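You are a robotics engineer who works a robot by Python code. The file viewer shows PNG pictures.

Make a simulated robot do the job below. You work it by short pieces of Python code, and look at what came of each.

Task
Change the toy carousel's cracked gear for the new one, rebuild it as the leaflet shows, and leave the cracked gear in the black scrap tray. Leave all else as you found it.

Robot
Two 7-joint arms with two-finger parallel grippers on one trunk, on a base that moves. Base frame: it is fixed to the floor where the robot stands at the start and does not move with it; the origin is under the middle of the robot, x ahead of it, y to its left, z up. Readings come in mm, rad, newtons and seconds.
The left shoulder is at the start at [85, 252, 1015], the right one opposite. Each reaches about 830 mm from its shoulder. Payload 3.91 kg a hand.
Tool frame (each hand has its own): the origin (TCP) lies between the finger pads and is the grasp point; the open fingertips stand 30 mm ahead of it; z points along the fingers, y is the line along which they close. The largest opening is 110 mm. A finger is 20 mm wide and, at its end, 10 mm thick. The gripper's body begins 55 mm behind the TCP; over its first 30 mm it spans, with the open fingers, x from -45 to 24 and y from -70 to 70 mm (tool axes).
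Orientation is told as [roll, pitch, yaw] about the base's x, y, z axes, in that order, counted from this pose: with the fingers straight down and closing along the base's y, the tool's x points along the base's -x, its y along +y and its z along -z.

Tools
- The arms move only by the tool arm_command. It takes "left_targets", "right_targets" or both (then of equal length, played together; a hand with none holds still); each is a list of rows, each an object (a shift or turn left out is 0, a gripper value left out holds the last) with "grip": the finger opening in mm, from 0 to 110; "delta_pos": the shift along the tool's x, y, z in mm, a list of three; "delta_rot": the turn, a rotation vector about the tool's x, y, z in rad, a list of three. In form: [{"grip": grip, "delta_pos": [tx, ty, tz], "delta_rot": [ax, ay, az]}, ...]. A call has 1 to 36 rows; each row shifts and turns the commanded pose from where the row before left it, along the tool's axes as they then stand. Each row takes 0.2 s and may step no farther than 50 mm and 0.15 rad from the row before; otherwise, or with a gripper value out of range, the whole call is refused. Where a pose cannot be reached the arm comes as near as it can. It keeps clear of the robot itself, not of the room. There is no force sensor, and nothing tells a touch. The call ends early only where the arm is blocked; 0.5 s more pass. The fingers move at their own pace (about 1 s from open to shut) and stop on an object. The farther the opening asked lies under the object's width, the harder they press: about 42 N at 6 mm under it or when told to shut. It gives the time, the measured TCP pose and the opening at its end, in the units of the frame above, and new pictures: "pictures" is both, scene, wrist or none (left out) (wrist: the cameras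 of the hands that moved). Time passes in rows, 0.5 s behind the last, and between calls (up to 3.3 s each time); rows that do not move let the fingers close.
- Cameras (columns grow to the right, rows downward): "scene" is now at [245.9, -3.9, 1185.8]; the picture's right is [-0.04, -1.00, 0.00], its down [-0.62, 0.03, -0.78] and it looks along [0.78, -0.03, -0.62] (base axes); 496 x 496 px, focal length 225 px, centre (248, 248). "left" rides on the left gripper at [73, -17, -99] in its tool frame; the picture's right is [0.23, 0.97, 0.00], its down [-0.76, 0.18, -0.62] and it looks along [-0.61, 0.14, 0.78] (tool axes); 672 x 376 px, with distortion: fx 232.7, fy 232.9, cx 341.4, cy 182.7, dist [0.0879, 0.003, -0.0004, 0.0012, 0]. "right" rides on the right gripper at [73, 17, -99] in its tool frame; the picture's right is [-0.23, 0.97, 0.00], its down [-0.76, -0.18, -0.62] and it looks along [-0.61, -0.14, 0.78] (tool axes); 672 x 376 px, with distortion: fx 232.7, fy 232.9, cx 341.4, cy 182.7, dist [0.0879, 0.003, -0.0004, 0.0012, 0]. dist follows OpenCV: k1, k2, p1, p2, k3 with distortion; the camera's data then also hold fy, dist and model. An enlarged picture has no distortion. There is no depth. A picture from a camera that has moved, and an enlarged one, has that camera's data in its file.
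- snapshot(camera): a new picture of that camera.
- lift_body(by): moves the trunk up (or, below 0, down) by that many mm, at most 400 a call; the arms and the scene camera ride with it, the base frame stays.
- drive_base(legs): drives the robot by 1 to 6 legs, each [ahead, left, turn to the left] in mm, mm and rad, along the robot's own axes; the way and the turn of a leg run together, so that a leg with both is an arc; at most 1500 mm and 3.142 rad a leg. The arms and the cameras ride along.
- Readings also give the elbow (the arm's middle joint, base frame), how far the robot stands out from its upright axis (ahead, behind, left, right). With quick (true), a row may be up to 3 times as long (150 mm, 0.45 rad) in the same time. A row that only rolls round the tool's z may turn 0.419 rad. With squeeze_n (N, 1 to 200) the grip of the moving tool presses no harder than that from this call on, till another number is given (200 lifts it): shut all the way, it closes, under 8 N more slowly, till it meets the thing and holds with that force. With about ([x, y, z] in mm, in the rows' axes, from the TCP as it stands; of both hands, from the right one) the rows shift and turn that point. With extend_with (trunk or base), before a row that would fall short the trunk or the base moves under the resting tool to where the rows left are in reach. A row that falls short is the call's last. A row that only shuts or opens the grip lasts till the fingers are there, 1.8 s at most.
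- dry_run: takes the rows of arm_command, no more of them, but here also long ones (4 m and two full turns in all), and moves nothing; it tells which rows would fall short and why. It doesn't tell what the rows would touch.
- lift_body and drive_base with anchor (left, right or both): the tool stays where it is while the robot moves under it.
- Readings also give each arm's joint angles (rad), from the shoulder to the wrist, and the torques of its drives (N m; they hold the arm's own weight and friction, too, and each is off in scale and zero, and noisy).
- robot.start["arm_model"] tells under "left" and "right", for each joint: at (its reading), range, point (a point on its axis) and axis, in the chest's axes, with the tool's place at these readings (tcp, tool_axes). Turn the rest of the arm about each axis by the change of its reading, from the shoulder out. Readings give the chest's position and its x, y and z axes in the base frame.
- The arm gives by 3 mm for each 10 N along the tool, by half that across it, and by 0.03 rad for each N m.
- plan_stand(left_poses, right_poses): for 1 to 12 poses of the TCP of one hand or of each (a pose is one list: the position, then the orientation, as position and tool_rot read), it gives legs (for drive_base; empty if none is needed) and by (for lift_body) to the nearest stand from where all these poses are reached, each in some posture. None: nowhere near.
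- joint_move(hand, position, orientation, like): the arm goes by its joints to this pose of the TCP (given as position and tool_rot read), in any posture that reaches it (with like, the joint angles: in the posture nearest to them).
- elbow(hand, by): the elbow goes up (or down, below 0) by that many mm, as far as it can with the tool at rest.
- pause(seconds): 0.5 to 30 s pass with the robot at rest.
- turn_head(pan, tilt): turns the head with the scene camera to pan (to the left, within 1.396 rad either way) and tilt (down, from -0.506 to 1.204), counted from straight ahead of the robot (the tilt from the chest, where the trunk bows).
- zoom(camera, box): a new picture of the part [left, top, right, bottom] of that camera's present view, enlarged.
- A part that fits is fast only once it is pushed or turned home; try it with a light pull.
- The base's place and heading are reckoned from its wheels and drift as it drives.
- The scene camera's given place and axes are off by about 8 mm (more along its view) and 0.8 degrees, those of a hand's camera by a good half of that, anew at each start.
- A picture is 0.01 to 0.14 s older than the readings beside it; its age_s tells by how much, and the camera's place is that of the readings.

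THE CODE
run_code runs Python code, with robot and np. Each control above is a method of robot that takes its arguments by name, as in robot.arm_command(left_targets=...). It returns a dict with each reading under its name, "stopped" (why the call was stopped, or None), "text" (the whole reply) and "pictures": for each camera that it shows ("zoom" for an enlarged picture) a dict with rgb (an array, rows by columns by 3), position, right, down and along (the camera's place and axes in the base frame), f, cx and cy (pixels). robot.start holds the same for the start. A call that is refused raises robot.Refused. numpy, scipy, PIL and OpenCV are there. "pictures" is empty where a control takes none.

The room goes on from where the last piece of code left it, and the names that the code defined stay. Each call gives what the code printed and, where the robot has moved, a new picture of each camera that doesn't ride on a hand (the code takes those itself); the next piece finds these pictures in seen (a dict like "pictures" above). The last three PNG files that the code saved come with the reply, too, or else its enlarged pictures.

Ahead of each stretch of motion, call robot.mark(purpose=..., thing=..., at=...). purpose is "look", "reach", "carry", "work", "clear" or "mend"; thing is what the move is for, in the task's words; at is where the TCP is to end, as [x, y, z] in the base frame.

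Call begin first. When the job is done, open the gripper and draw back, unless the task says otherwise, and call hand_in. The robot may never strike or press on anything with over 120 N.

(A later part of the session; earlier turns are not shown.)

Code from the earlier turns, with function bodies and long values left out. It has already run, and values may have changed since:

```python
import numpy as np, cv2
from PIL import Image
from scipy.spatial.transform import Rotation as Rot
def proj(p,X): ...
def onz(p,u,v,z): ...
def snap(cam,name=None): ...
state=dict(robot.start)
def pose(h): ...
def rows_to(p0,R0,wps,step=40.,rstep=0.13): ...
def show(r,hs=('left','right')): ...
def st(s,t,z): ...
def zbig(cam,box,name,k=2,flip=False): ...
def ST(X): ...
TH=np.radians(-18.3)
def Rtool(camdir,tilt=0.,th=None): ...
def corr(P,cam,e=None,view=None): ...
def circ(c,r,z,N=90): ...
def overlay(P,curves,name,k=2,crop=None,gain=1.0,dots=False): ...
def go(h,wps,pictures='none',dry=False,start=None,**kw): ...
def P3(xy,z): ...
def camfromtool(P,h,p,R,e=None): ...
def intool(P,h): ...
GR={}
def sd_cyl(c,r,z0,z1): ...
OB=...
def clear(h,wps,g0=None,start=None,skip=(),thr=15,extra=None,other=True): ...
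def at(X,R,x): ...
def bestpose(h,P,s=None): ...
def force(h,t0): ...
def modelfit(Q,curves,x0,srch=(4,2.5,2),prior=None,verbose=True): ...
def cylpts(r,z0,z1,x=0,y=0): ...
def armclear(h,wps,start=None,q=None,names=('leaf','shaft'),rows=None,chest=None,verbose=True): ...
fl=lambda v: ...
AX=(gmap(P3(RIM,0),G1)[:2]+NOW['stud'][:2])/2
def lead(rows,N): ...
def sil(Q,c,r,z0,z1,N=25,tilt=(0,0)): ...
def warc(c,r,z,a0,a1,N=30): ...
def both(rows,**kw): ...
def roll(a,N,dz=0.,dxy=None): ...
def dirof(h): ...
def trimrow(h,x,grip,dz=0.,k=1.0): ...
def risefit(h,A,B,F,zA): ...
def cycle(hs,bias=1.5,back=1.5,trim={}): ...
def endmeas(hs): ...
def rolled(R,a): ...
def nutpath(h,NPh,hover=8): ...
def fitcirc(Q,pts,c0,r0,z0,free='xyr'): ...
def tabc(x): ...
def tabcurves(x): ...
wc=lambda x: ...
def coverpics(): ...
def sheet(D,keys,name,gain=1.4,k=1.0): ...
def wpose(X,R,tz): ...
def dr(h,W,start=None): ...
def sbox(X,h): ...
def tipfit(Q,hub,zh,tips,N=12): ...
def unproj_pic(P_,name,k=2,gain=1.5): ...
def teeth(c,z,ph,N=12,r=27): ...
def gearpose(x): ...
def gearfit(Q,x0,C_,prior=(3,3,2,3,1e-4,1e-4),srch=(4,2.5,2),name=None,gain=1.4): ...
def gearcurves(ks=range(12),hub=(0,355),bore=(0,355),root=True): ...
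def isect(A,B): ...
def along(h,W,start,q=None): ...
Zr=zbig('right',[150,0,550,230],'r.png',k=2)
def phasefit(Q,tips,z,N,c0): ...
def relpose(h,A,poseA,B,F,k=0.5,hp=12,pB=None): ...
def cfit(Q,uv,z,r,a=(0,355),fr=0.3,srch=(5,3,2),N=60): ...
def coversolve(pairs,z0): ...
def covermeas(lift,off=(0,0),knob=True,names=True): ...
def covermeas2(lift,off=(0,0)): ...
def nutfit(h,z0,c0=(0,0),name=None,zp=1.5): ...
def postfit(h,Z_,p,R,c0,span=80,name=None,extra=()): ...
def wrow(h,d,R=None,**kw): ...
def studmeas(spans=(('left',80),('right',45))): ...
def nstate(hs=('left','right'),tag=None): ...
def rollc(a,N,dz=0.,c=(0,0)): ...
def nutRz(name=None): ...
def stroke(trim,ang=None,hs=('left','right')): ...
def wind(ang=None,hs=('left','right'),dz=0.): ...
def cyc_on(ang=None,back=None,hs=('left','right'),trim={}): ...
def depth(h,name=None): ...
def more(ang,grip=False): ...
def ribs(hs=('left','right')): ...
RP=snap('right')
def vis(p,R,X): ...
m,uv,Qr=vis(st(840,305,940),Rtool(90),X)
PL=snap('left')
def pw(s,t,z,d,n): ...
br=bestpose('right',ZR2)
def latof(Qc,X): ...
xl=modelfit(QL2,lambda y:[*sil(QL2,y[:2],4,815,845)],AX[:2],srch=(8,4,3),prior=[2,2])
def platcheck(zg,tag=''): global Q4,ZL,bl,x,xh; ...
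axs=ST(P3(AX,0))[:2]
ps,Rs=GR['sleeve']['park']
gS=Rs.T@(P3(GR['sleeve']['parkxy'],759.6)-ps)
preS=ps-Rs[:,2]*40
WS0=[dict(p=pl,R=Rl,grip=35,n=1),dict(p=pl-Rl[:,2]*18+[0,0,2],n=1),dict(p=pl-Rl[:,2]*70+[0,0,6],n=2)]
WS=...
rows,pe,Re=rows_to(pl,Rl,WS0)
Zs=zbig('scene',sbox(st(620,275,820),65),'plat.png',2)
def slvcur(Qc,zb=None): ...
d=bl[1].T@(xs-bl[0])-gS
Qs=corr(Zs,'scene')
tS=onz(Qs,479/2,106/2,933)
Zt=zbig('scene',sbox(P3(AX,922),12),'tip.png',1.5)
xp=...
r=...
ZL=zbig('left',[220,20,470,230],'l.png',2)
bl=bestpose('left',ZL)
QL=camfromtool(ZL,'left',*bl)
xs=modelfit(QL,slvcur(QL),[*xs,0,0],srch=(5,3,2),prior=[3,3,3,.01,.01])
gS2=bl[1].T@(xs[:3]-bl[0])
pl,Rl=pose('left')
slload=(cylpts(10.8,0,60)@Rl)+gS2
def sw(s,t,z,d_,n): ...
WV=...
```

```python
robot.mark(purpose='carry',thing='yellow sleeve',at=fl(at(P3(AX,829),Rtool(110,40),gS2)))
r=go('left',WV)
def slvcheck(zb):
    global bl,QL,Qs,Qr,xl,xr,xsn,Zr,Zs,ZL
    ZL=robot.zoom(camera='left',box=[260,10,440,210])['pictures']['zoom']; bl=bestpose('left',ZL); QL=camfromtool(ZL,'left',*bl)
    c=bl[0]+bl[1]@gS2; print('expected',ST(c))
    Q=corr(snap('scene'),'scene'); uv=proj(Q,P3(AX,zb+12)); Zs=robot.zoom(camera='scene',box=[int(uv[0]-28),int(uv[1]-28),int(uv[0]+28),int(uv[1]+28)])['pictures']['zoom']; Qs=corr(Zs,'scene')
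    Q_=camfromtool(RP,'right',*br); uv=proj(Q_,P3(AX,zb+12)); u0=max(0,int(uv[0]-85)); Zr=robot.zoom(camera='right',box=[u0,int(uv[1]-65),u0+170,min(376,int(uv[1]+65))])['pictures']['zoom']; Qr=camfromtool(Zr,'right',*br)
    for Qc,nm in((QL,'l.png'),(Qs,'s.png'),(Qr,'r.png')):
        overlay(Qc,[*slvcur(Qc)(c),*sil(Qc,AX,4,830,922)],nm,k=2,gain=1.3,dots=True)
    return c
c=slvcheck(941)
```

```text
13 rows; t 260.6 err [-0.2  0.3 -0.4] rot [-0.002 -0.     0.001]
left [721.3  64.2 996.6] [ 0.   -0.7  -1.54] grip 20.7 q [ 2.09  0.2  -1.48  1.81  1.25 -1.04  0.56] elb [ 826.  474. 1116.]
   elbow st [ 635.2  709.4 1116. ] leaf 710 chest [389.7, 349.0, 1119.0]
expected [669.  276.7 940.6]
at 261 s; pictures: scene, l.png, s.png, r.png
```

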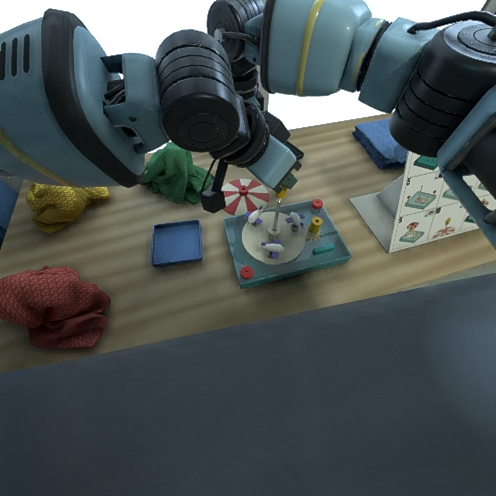

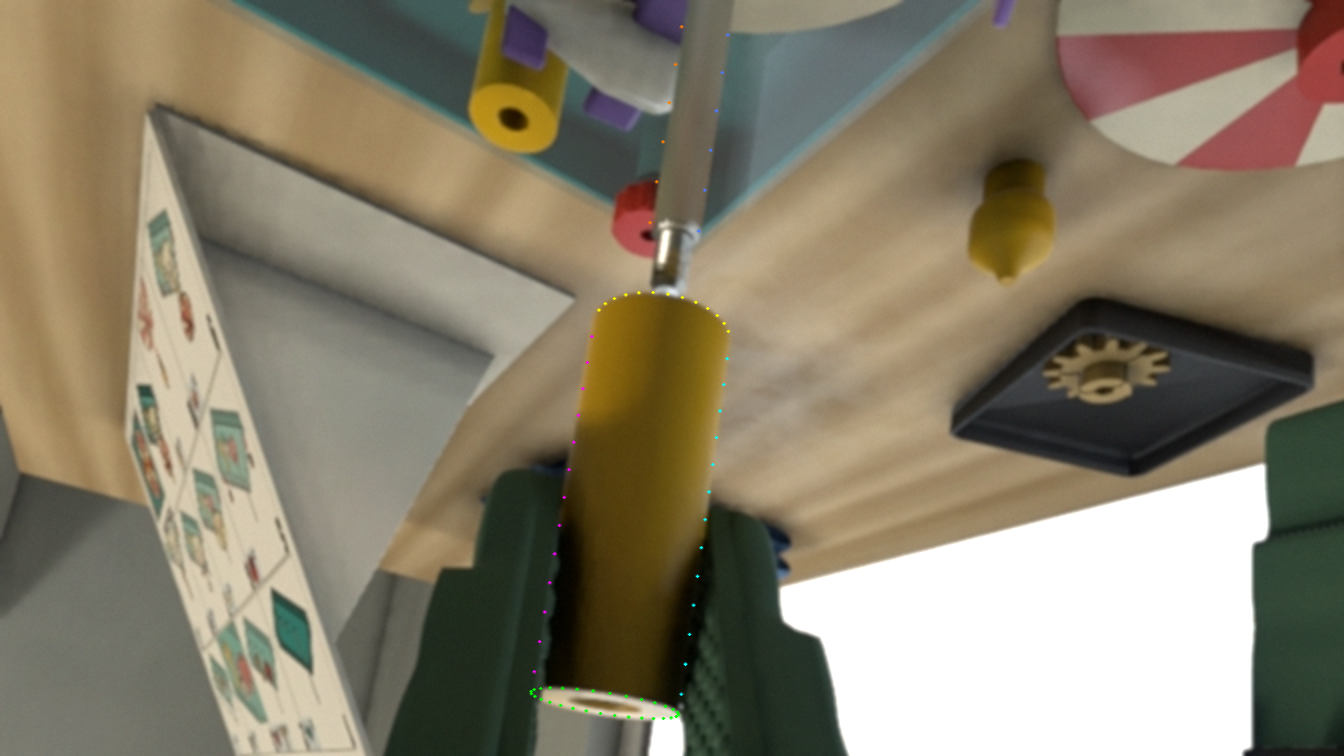

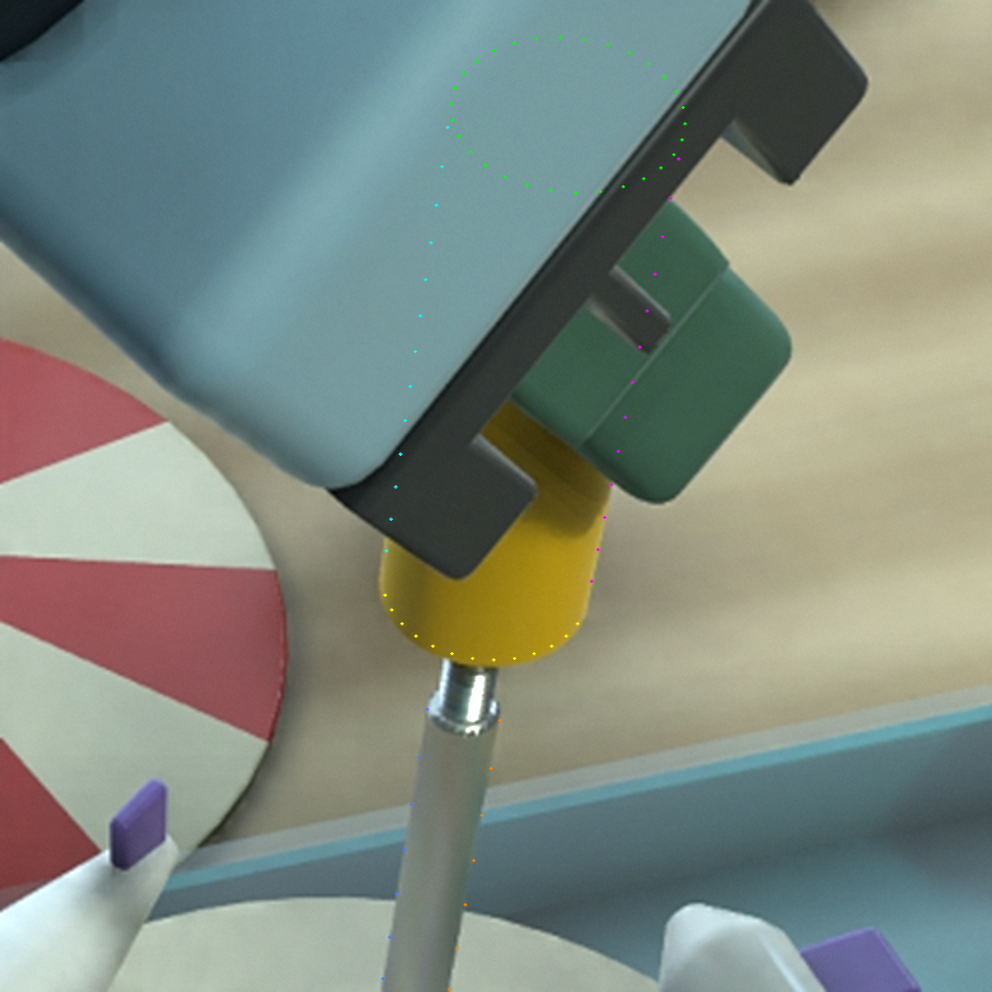

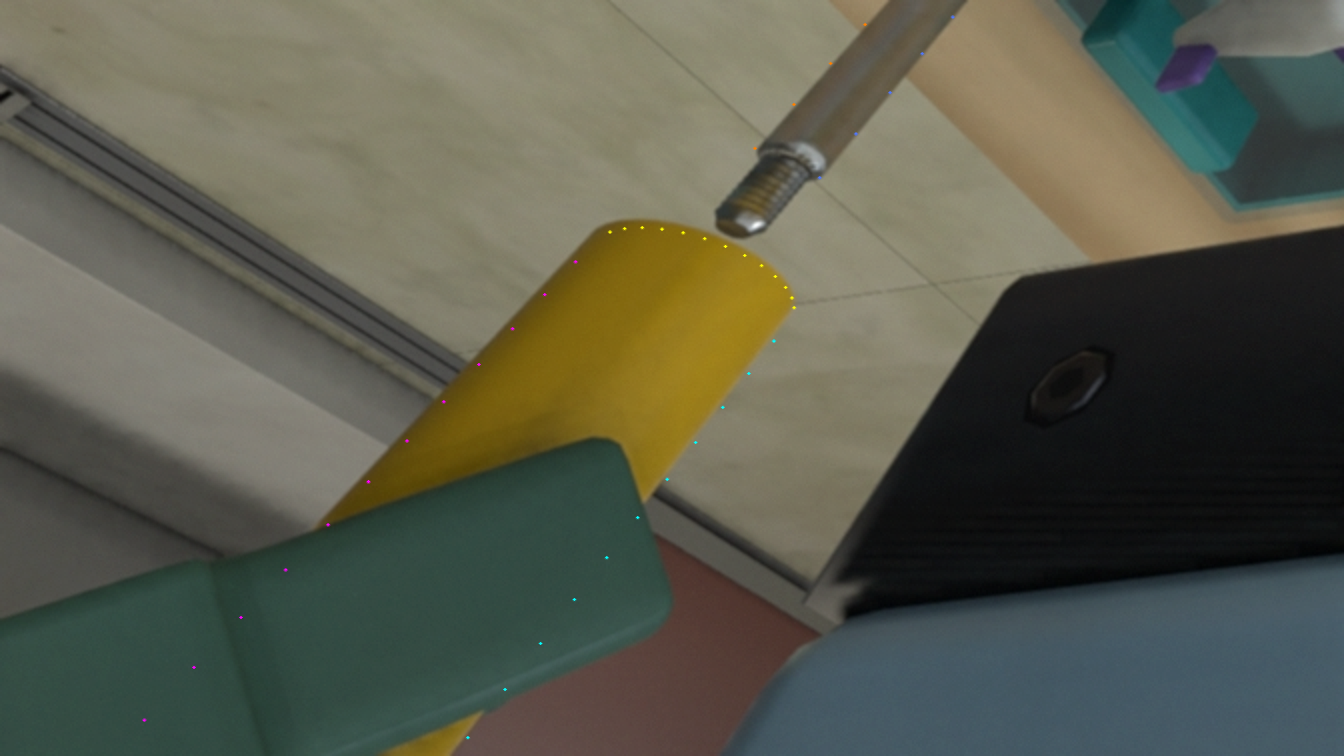

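```python
def latfit(Qc,c0,r,z0,z1,zref,tilt=False,srch=(7,4,2)):
    o=np.array(Qc['position'])[:2]; u_=(np.array(AX[:2])-o); u_/=np.linalg.norm(u_); v_=np.array([-u_[1],u_[0]]); zm=(z0+z1)/2
    cv_=lambda y: sil(Qc,np.array(c0[:2])+v_*y[0],y[1],z0,z1,tilt=v_*y[2])
    y=modelfit(Qc,cv_,[0,r,0],srch=srch,prior=[3,0.5,0.05 if tilt else 1e-4],verbose=False)
    return float((np.array(c0[:2])-AX[:2])@v_+y[0]+y[2]*(zref-zm)),y,v_
A_=[];b_=[]
for Qc,nm,zz in((QL,'L',(943,966)),(Qs,'S',(942,949)),(Qr,'R',(943,959))):
    a1,y1,v_=latfit(Qc,c,10.8,*zz,941,tilt=nm!='S'); a0,y0,_=latfit(Qc,AX,4,890,919,941,tilt=True)
    print(nm,'dir',np.degrees(np.arctan2(v_[1],v_[0])-TH).round(),'sleeve',round(a1,2),y1.round(3),'shaft',round(a0,2),y0.round(3),'diff',round(a1-a0,2)); A_.append(v_); b_.append(a1-a0)
dd=np.linalg.lstsq(np.array(A_),np.array(b_),rcond=None)[0]; print('offset st',ST(P3(dd*100,0))/100,'res',np.array(A_)@dd-b_)
```

```text
L dir 26.0 sleeve 0.6 [-0.262 10.534 -0.017] shaft 0.28 [ 0.435  3.992 -0.004] diff 0.32
S dir 62.0 sleeve 0.22 [ 0.137 11.084 -0.   ] shaft 0.02 [ 0.067  3.918 -0.001] diff 0.2
R dir -61.0 sleeve 0.06 [-0.681 10.893  0.003] shaft 0.21 [0.191 3.946 0.   ] diff -0.15
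offset st [0.174 0.222 0.   ] res [-0.064  0.076  0.044]
at 261 s; pictures: none, as the robot has not moved
```

```python
tqA=np.array(state['left_joint torques'])
r=both({'left':[wrow('left',st(-0.2,-0.2,-6)),wrow('left',st(0,0,-7)),wrow('left',st(0,0,-5)),wrow('left',st(0,0,-5)),wrow('left',st(-0.1,0,-12)),wrow('left',st(-0.1,0,-18))]}); show(r,('left',)); print('F',force('left',tqA))
c=slvcheck(888)
def slvoff(c):
    A_=[];b_=[]
    for Qc,nm,zz in((QL,'L',(2,25)),(Qs,'S',(1,8)),(Qr,'R',(2,18))):
        a1,y1,v_=latfit(Qc,c,10.8,c[2]+zz[0],c[2]+zz[1],c[2],tilt=nm!='S'); a0,y0,_=latfit(Qc,AX,4,c[2]-38,c[2]-16,c[2],tilt=False)
        print(nm,'dir',np.degrees(np.arctan2(v_[1],v_[0])-TH).round(),'sleeve',round(a1,2),y1.round(3),'shaft',round(a0,2),y0.round(3),'diff',round(a1-a0,2)); A_.append(v_); b_.append(a1-a0)
    dd=np.linalg.lstsq(np.array(A_),np.array(b_),rcond=None)[0]; print('offset st',ST(P3(dd*100,0))/100,'res',np.array(A_)@dd-b_); return dd
dd=slvoff(c)
```

```text
left [721.4  64.3 944.9] [ 0.    -0.7   -1.542] grip 20.7 q [ 2.    0.2  -1.54  1.81  1.14 -0.99  0.58] elb [ 826.  476. 1082.]
F [-1.4 -1.2 -0.8]
expected [668.9 276.1 888.4]
L dir 27.0 sleeve 0.25 [-0.166 10.719 -0.008] shaft -0.02 [-0.021  3.917  0.   ] diff 0.27
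S dir 62.0 sleeve -1.18 [-0.701  9.965 -0.   ] shaft -0.0 [-0.005  3.926  0.   ] diff -1.17
R dir -61.0 sleeve 0.68 [-0.579 10.88  -0.   ] shaft 0.21 [ 0.214  3.997 -0.   ] diff 0.47
offset st [ 0.181 -0.803  0.   ] res [-0.463  0.549  0.318]
at 262 s; pictures: scene, l.png, s.png, r.png
```

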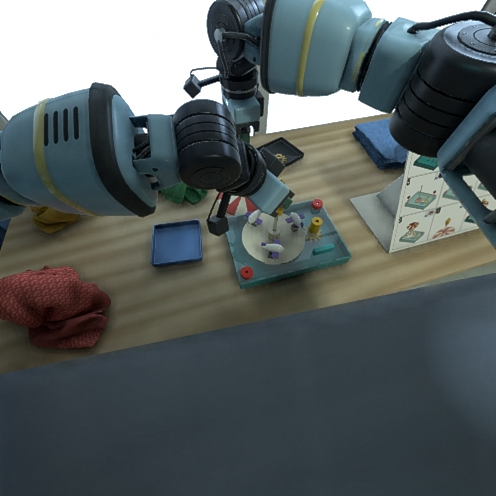

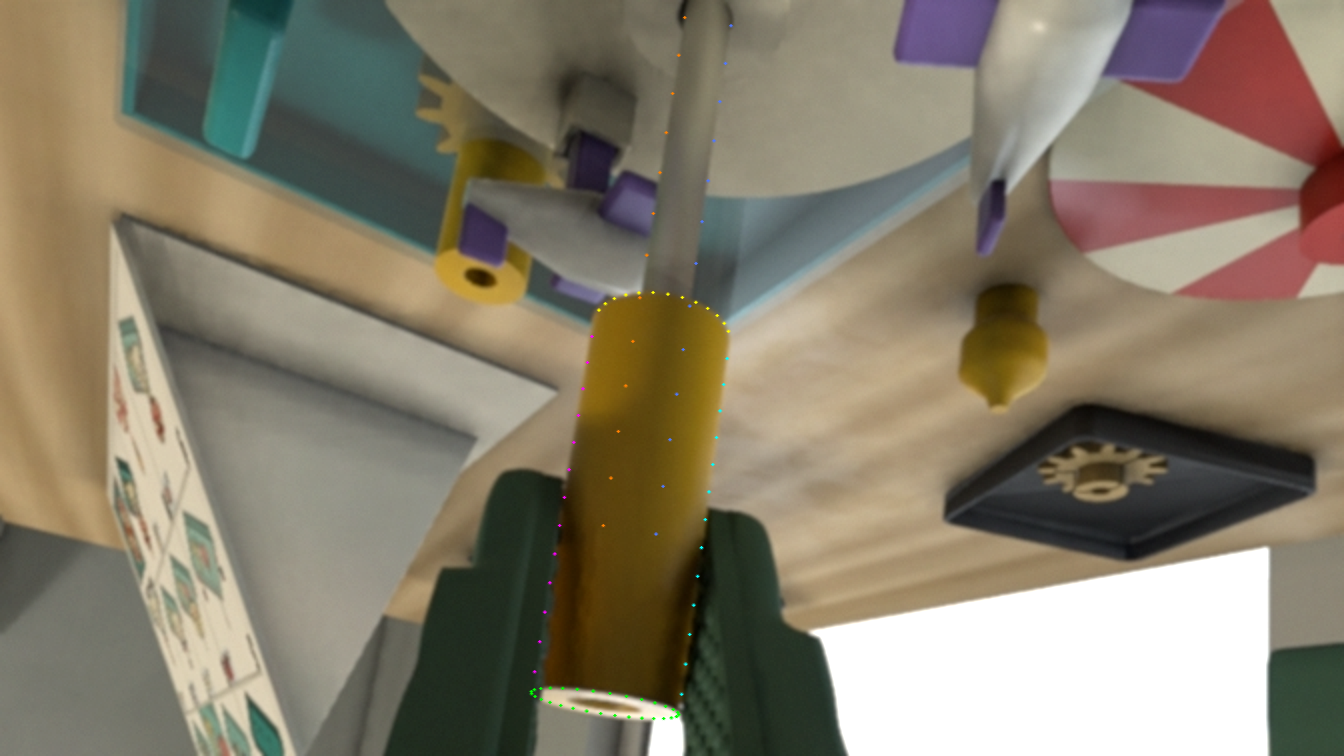

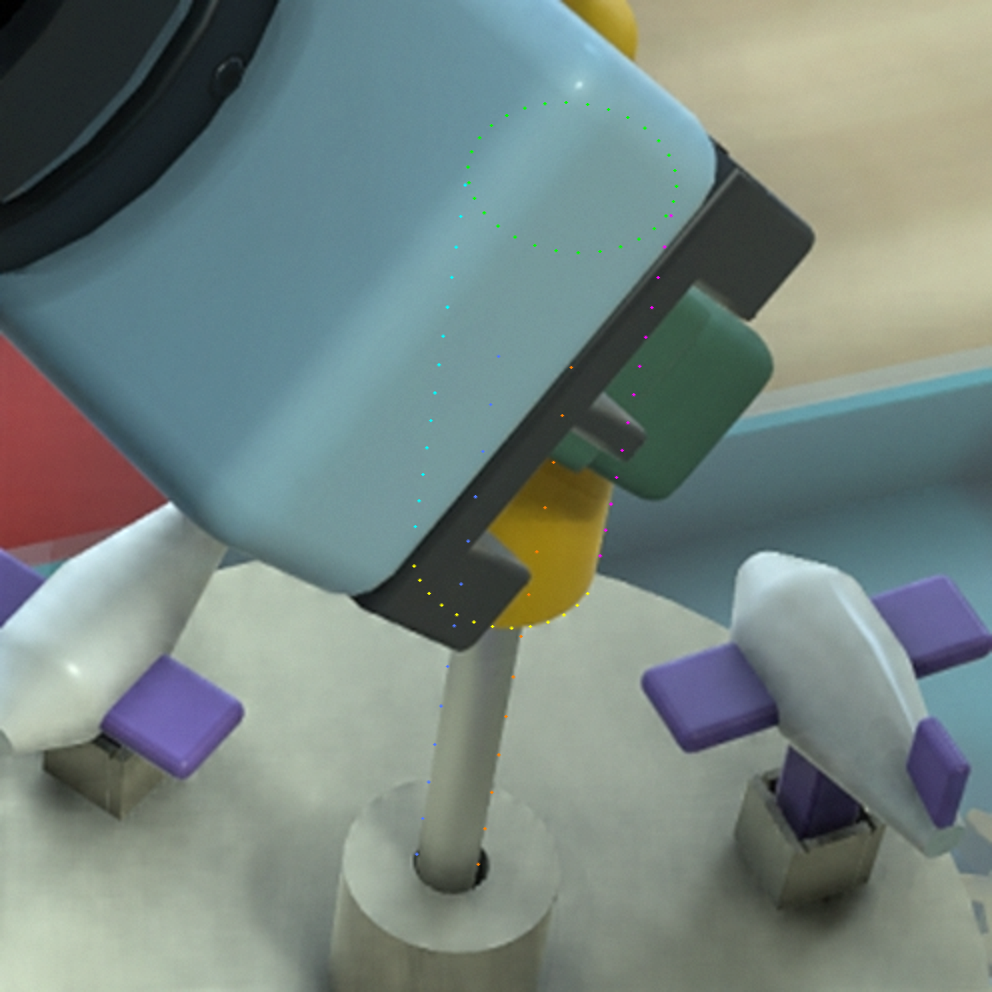

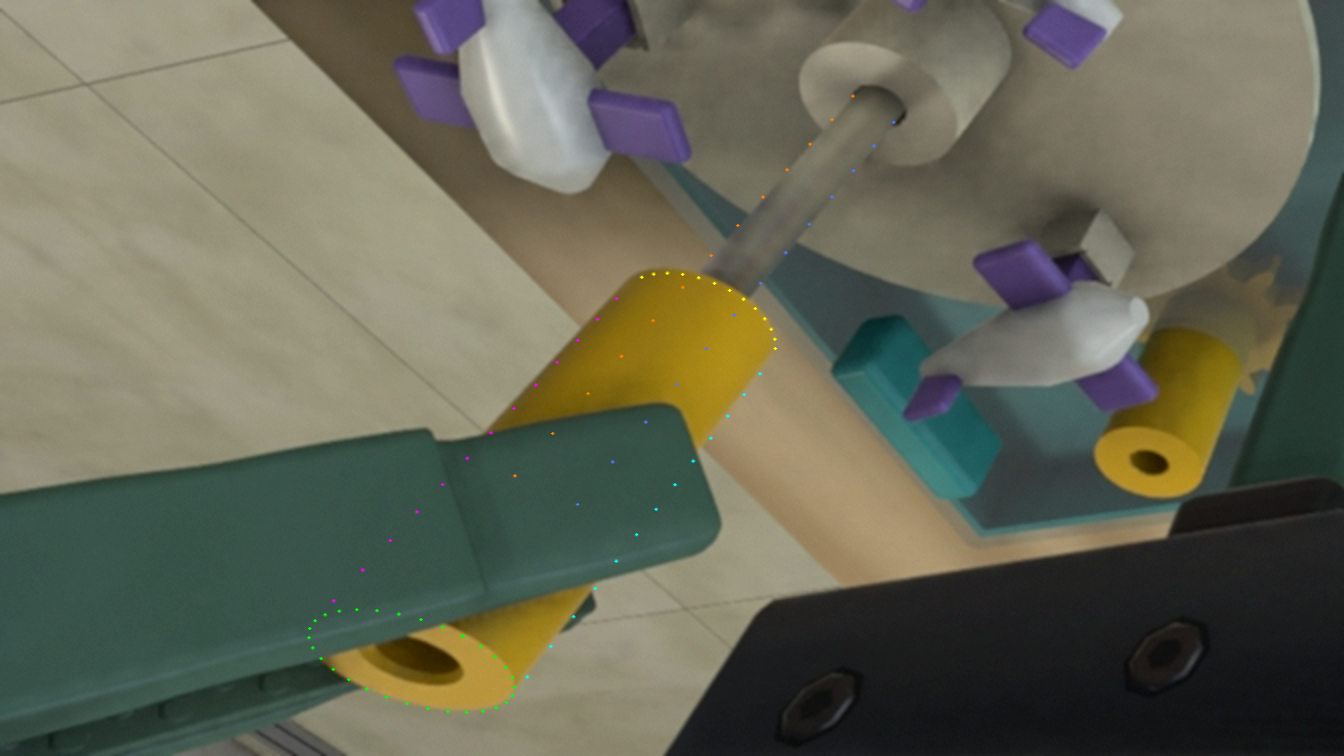

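```python
r=both({'left':[wrow('left',st(-0.4,0.3,-14)),wrow('left',st(0,0,-19)),wrow('left',st(0,0,-14)),wrow('left',st(0,0,-8)),wrow('left',st(0,0,-3)),wrow('left',st(0,0,-2))]}); show(r,('left',)); print('F',force('left',tqA))
c=slvcheck(829)
P_=GR['sleeve']['pic']; print(P_['f'],P_['cx'],P_['cy'],P_['rgb'].shape)
# same crop as the picture taken before removal
f0=232.7; w=672*f0/P_['f']; u0=341.4-P_['cx']*f0/P_['f']; v0=182.7-P_['cy']*f0/P_['f']; print(u0,v0,w)
Zn=robot.zoom(camera='left',box=[int(round(u0)),int(round(v0)),int(round(u0+w)),int(round(v0+w*378/672))])['pictures']['zoom']
Image.fromarray(np.clip(np.vstack([cv2.resize(P_['rgb'],None,fx=1.6,fy=1.6,interpolation=cv2.INTER_CUBIC),cv2.resize(Zn['rgb'],None,fx=1.6,fy=1.6,interpolation=cv2.INTER_CUBIC)])*1.2,0,255).astype(np.uint8)).save('s.png')
```

```text
left [720.8  65.8 885.8] [-0.007 -0.696 -1.536] grip 20.7 q [ 1.9   0.2  -1.61  1.78  1.02 -0.92  0.59] elb [ 821.  476. 1050.]
F [-3.4 -0.  -0.8]
expected [668.  277.4 829.2]
450.5 338.9 267.3 (378, 672, 3)
166.34554938956717 44.62961154273029 347.1129855715871
at 264 s; pictures: scene, l.png, r.png, s.png
```

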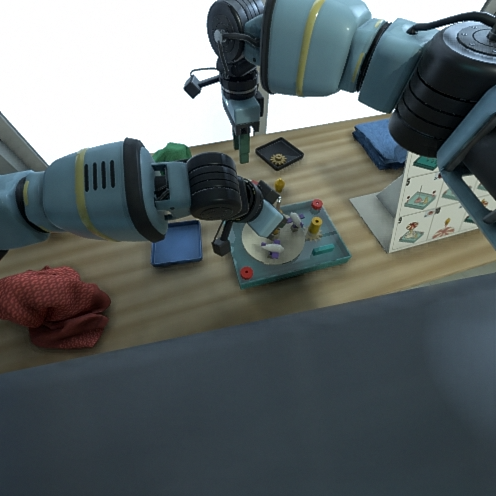

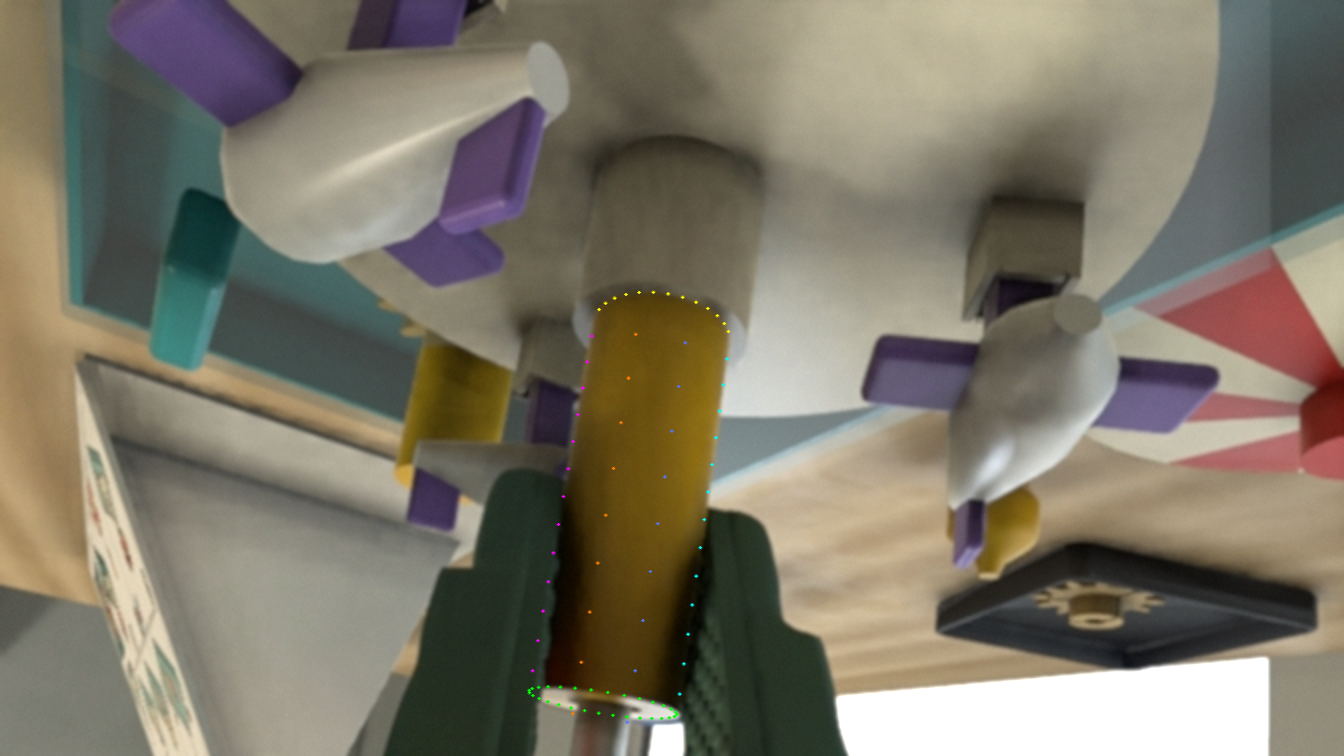

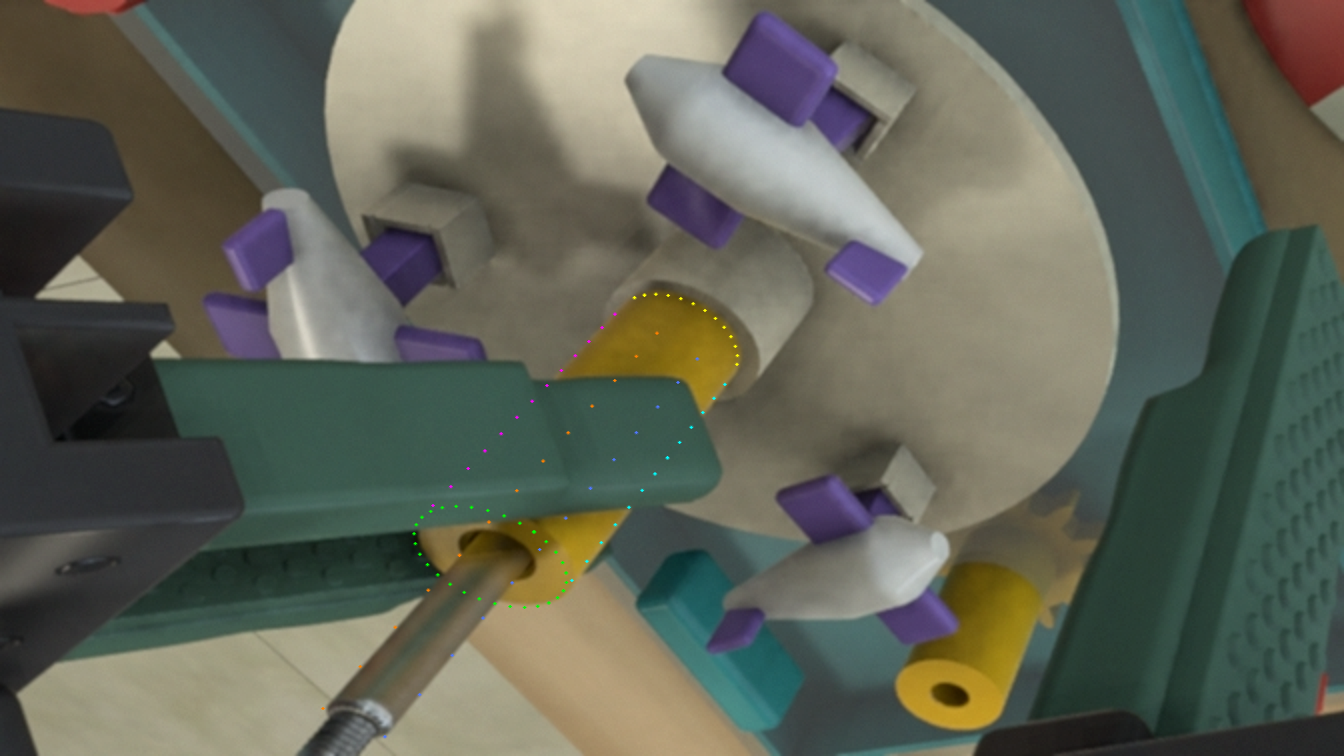

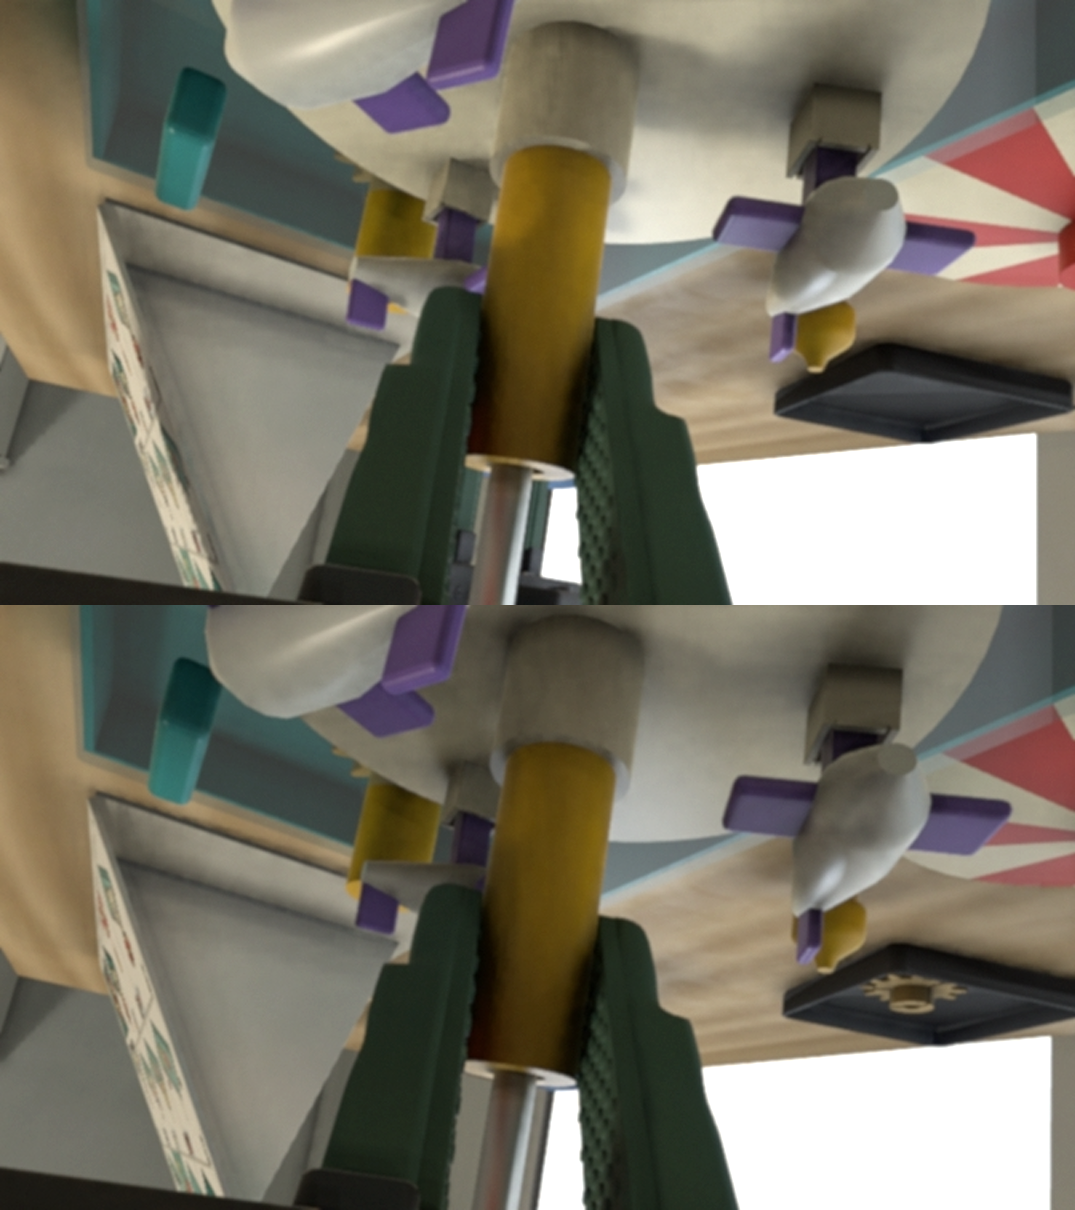

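```python
OB['sleeveP']=sd_cyl(axs,10.8,829,889)
Zc=robot.zoom(camera='right',box=[260,0,450,160])['pictures']['zoom']; br=bestpose('right',Zc); Qc=camfromtool(Zc,'right',*br)
pc,Rc=GR['canopy']['park']; cc=pc+Rc@np.array([-1.368,0.25,44.92]); print(ST(cc))
xc=modelfit(Qc,lambda y:[warc(y[:2],74.4,y[2],-150,-20,40),warc(y[:2],74.4,y[2],-20,60,30),warc(y[:2],74.4,y[2],120,210,30),warc(y[:2],13.8,y[2]+30,150,390,30)],[cc[0],cc[1],762.8],srch=(7,4,2),prior=[3,3,2]); print(ST(xc))
overlay(Qc,[circ(xc,74.4,xc[2],180),circ(xc,13.8,xc[2]+30),circ(xc,4.5,xc[2]+30,30)],'r.png',k=2,gain=1.2,dots=True)
pl,Rl=pose('left'); pr,Rr=pose('right')
WL0=[dict(p=pl,R=Rl,grip=35,n=1),dict(p=pl-Rl[:,2]*18,n=1),dict(p=pl-Rl[:,2]*48,n=1)]
WL1=[dict(p=st(654,365,936),R=Rtool(103,44),grip=60,n=2),dict(p=st(660,430,942),R=Rtool(92,50),grip=90,n=3)]
clear('left',WL0+WL1,g0=35,thr=22); qL=armclear('left',WL0+WL1); print(dr('left',WL0+WL1))
Ql=camfromtool(PL,'left',WL1[-1]['p'],WL1[-1]['R']); print(ST(Ql['position']),proj(Ql,[P3(AX,z) for z in(830,889,933,975,995)]+[st(668+74,277,942),st(668-74,277,942)]).round().tolist(), proj(intool(PL,'left'),[[10,45,30],[10,-45,30],[-10,45,30],[-10,-45,30],[-10,45,-40],[-10,-45,-40]]).round().tolist())
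gC=P3(xc,xc[2]+47.0); Rg=Rtool(90)
WC=[dict(p=gC+[0,0,62],R=Rg,n=2),dict(p=gC+[0,0,14],n=2),dict(p=gC,n=1)]
clear('right',WC,thr=20); armclear('right',WC); print(dr('right',WC),ST(gC))
```

```text
[851.3 298.7 765. ]
fit [901.981  16.793 763.525] +- [0.017 0.028 0.059] n 124 med 0.15
[851.1 299.2 763.5]
8 rows; close: {('finger', 'sleeveP'): (6.4, 0), ('finger', 'shaft'): (13.2, 0), ('finger', 'planeP1'): (15.5, 0), ('finger', 'planeP0'): (19.7, 0)}
arm clear {'leaf': (353, 0), 'shaft': (116, 0), 'right': (113, 0)} min joint margins [1.01 0.6  0.95 0.45 1.3  1.03 2.38] end q [ 1.92  0.72 -1.53  2.06  1.56 -0.7  -0.16] elb [ 583.  873. 1069.]
(8, 'every row is in reach')
[640.6 551.1 943.9] [[339.0, 93.0], [330.0, 142.0], [324.0, 179.0], [318.0, 214.0], [314.0, 231.0], [381.0, 197.0], [257.0, 175.0]] [[411.0, 157.0], [263.0, 126.0], [399.0, 181.0], [263.0, 156.0], [431.0, 281.0], [213.0, 254.0]]
5 rows; close: {('finger', 'canhubP'): (4.6, 4), ('finger', 'canopyP'): (8.5, 4)}
arm clear {'leaf': (142, 2), 'shaft': (57, 4), 'left': (91, 4)} min joint margins [0.87 0.52 0.86 0.73 1.31 0.49 2.  ] end q [ 1.94  0.12 -1.7   0.77 -1.56  1.37 -1.  ] elb [ 581.  161. 1061.]
(5, 'every row is in reach') [851.1 299.2 810.5]
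at 264 s; pictures: scene, r.png
```

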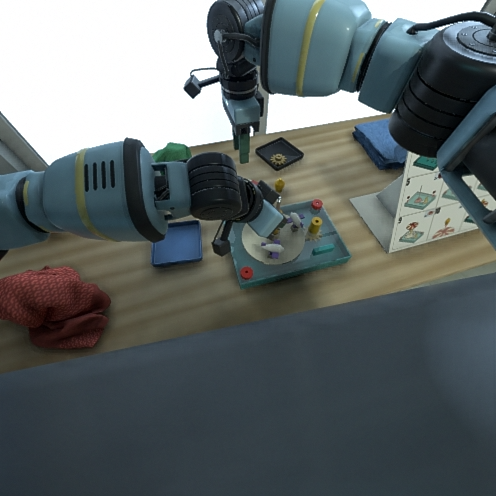

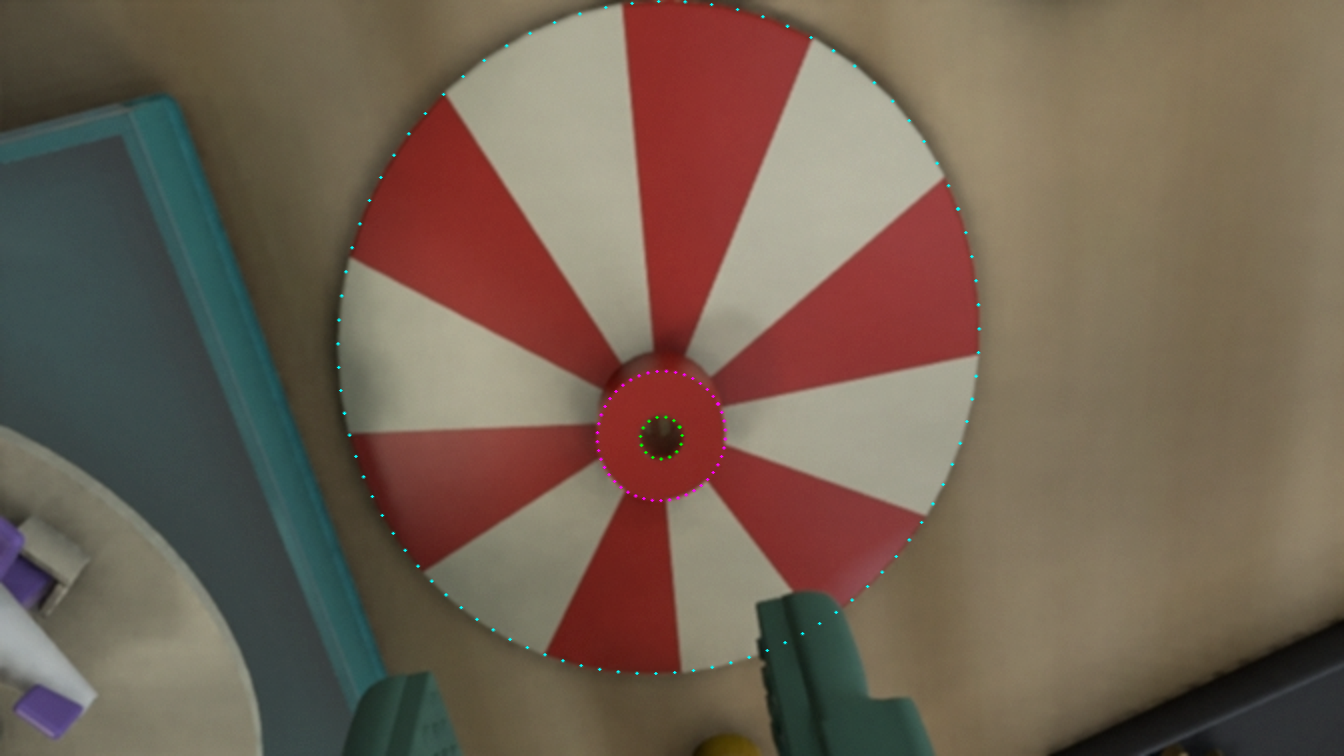

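```python
robot.mark(purpose='clear',thing='yellow sleeve',at=fl(WL1[-1]['p']))
rows,pe,Re=rows_to(pl,Rl,WL0+WL1); rows[0]=dict(grip=35.)
r=both({'left':rows}); show(r,('left',)); assert not r.get('stopped')
robot.mark(purpose='reach',thing='canopy',at=fl(gC))
rows,pe,Re=rows_to(*br,WC); rows+=[dict(delta_pos=[0,0,0]),dict(grip=0.)]
r=both({'right':rows}); show(r,('right',))
Zc=robot.zoom(camera='right',box=[170,30,530,240])['pictures']['zoom']; br=bestpose('right',Zc); Qc=camfromtool(Zc,'right',*br)
def cancur(y):
    A=Rot.from_rotvec([y[3],y[4],0]).as_matrix(); d_=dirof('right')
    return [warc((0,0),74.4,0,d_+a0,d_+a1,30)@A.T+y[:3] for a0,a1 in((35,110),(250,325),(165,195))]+[warc((0,0),13.8,30,d_-60,d_+60,20)@A.T+y[:3],warc((0,0),13.8,30,d_+130,d_+230,20)@A.T+y[:3]]
xc2=modelfit(Qc,cancur,[*xc,0,0],srch=(8,4,2),prior=[3,3,3,.02,.02]); print(ST(xc2[:3]),'in tool',(br[1].T@(xc2[:3]-br[0])).round(2))
overlay(Qc,cancur(xc2)+[circ(xc2,4.5,xc2[2]+30,30)],'r.png',k=2,gain=1.3,dots=True)
PL=snap('left'); unproj_pic(PL,'l.png',gain=1.1)
```

```text
left [764.3 202.2 940.7] [ 0.001 -0.874 -1.859] grip 89.7 q [ 1.92  0.73 -1.54  2.06  1.57 -0.7  -0.18] elb [ 826.  650. 1068.]
right [900.3  18.2 811.2] [ 0.     0.004 -1.89 ] grip 26.7 q [ 1.94  0.12 -1.7   0.78 -1.57  1.37 -0.99] elb [ 605.  -28. 1059.]
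fit [900.662  17.184 763.185  -0.001  -0.003] +- [0.02  0.023 0.039 0.001 0.001] n 114 med 0.17
[849.7 299.1 763.2] in tool [-1.3   0.03 48.32]
at 268 s; pictures: scene, r.png, l.png
```

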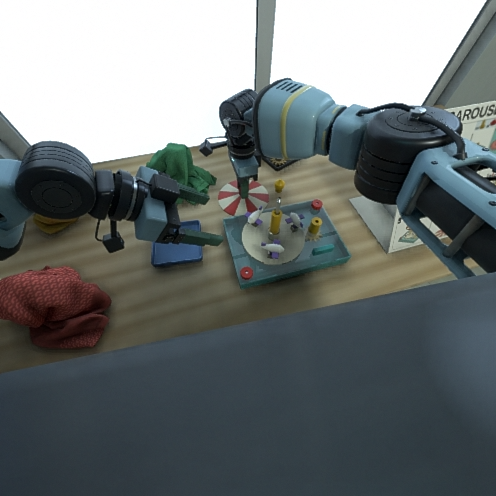

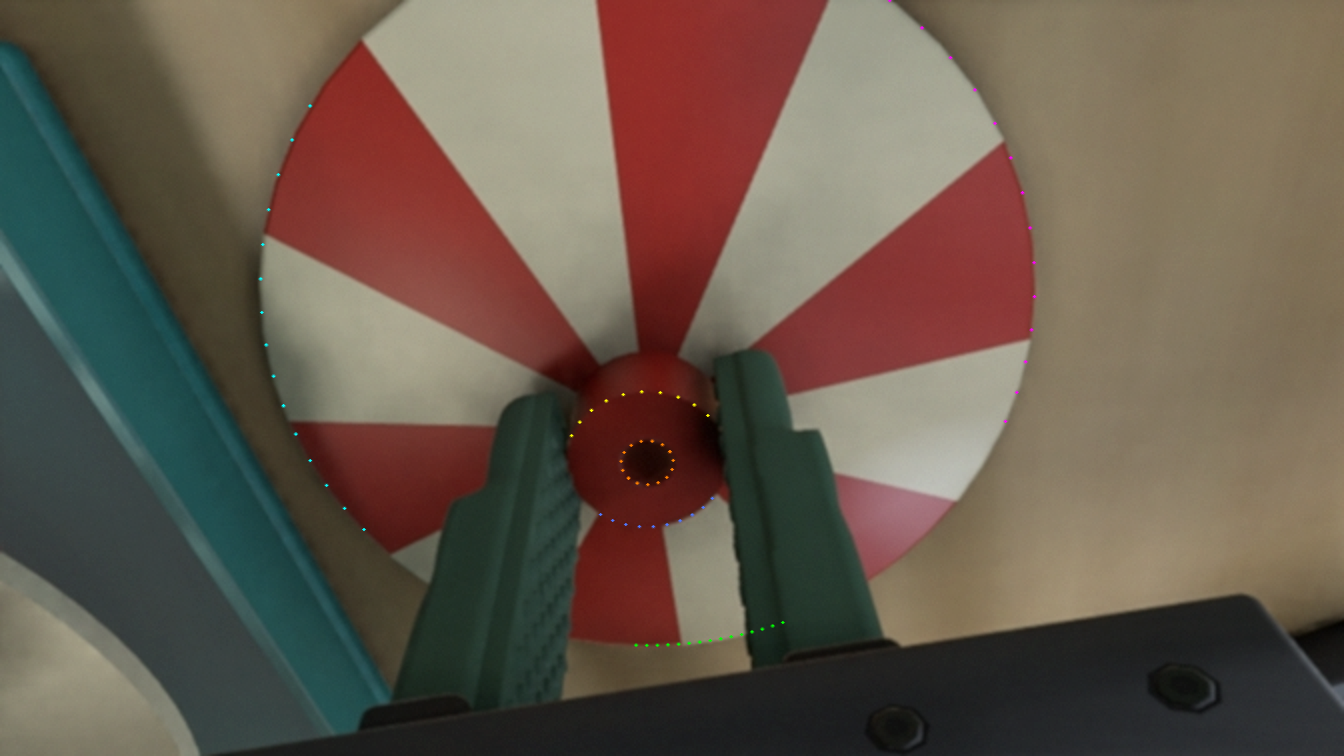

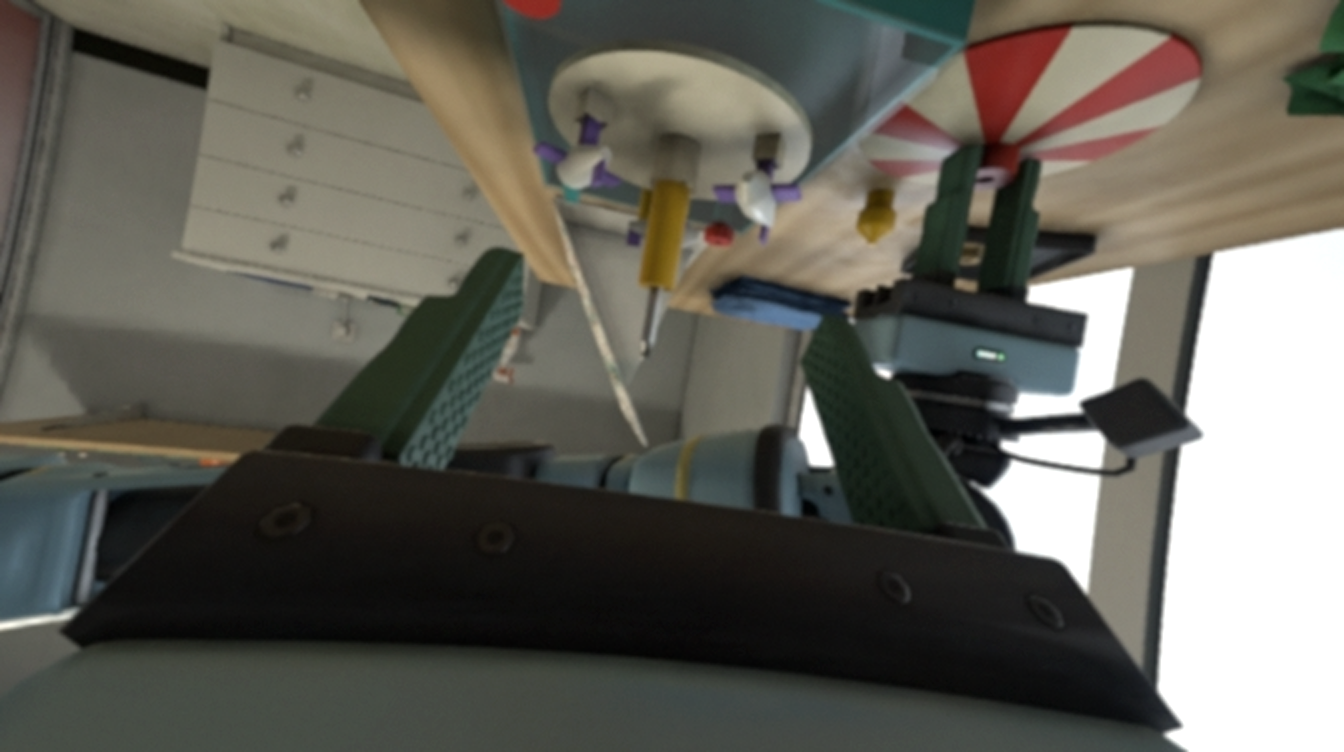

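```python
gC2=br[1].T@(xc2[:3]-br[0]); GR['canopy']['regrip']=dict(pic=Zc,pose=br,intool=gC2)
SHREF3=dict(left=robot.zoom(camera='left',box=[280,130,370,210])['pictures']['zoom']); Q=corr(snap('scene'),'scene'); SHREF3['scene']=robot.zoom(camera='scene',box=sbox(P3(AX,900),40))['pictures']['zoom']
pr,Rr=pose('right'); cload=np.vstack([cylpts(74.4,-3.3,0),cylpts(40,-3.3,6),cylpts(13.8,-3.3,30)])@Rr+gC2
def cw(s,t,z,d_,n): R_=Rtool(d_); return dict(p=at(st(s,t,z),R_,gC2),R=R_,n=n)
WK=[dict(p=pr+[0,0,14],R=Rr,n=1),cw(846,298,845,92,2),cw(815,292,915,97,3),cw(765,285,952,102,2),cw(690,278,951,108,3),cw(668.1,277.1,944.5,110,2)]
clear('right',WK,skip=('canopyP','canhubP'),extra=cload,thr=25); armclear('right',WK); n_,t=dr('right',WK); print(t); along('right',WK,pose('right'))
```

```text
13 rows; close: {('load', 'table'): (6.6, 0), ('load', 'base'): (7.2, 1), ('load', 'shaft'): (9.8, 12), ('load', 'finial'): (20.8, 1)}
arm clear {'leaf': (141, 0), 'shaft': (67, 0), 'left': (227, 0)} min joint margins [0.71 0.53 0.88 0.64 1.3  0.36 2.02] end q [ 2.25  0.61 -1.57  1.87 -1.41  1.63 -0.75] elb [ 522.    8. 1161.]
every row is in reach
 leaf [141, 140, 143, 142, 143, 148, 151, 157, 159, 163, 168, 169, 170]
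 j7 [-0.98, -0.97, -0.97, -0.95, -0.94, -0.94, -0.9, -0.87, -0.83, -0.8, -0.77, -0.76, -0.75]
 j4 [0.81, 0.87, 0.9, 1.0, 1.08, 1.14, 1.29, 1.42, 1.55, 1.66, 1.78, 1.82, 1.87]
 step 34.1 0.044
at 268 s; pictures: scene, 777_zoom.png, 779_zoom.png
```

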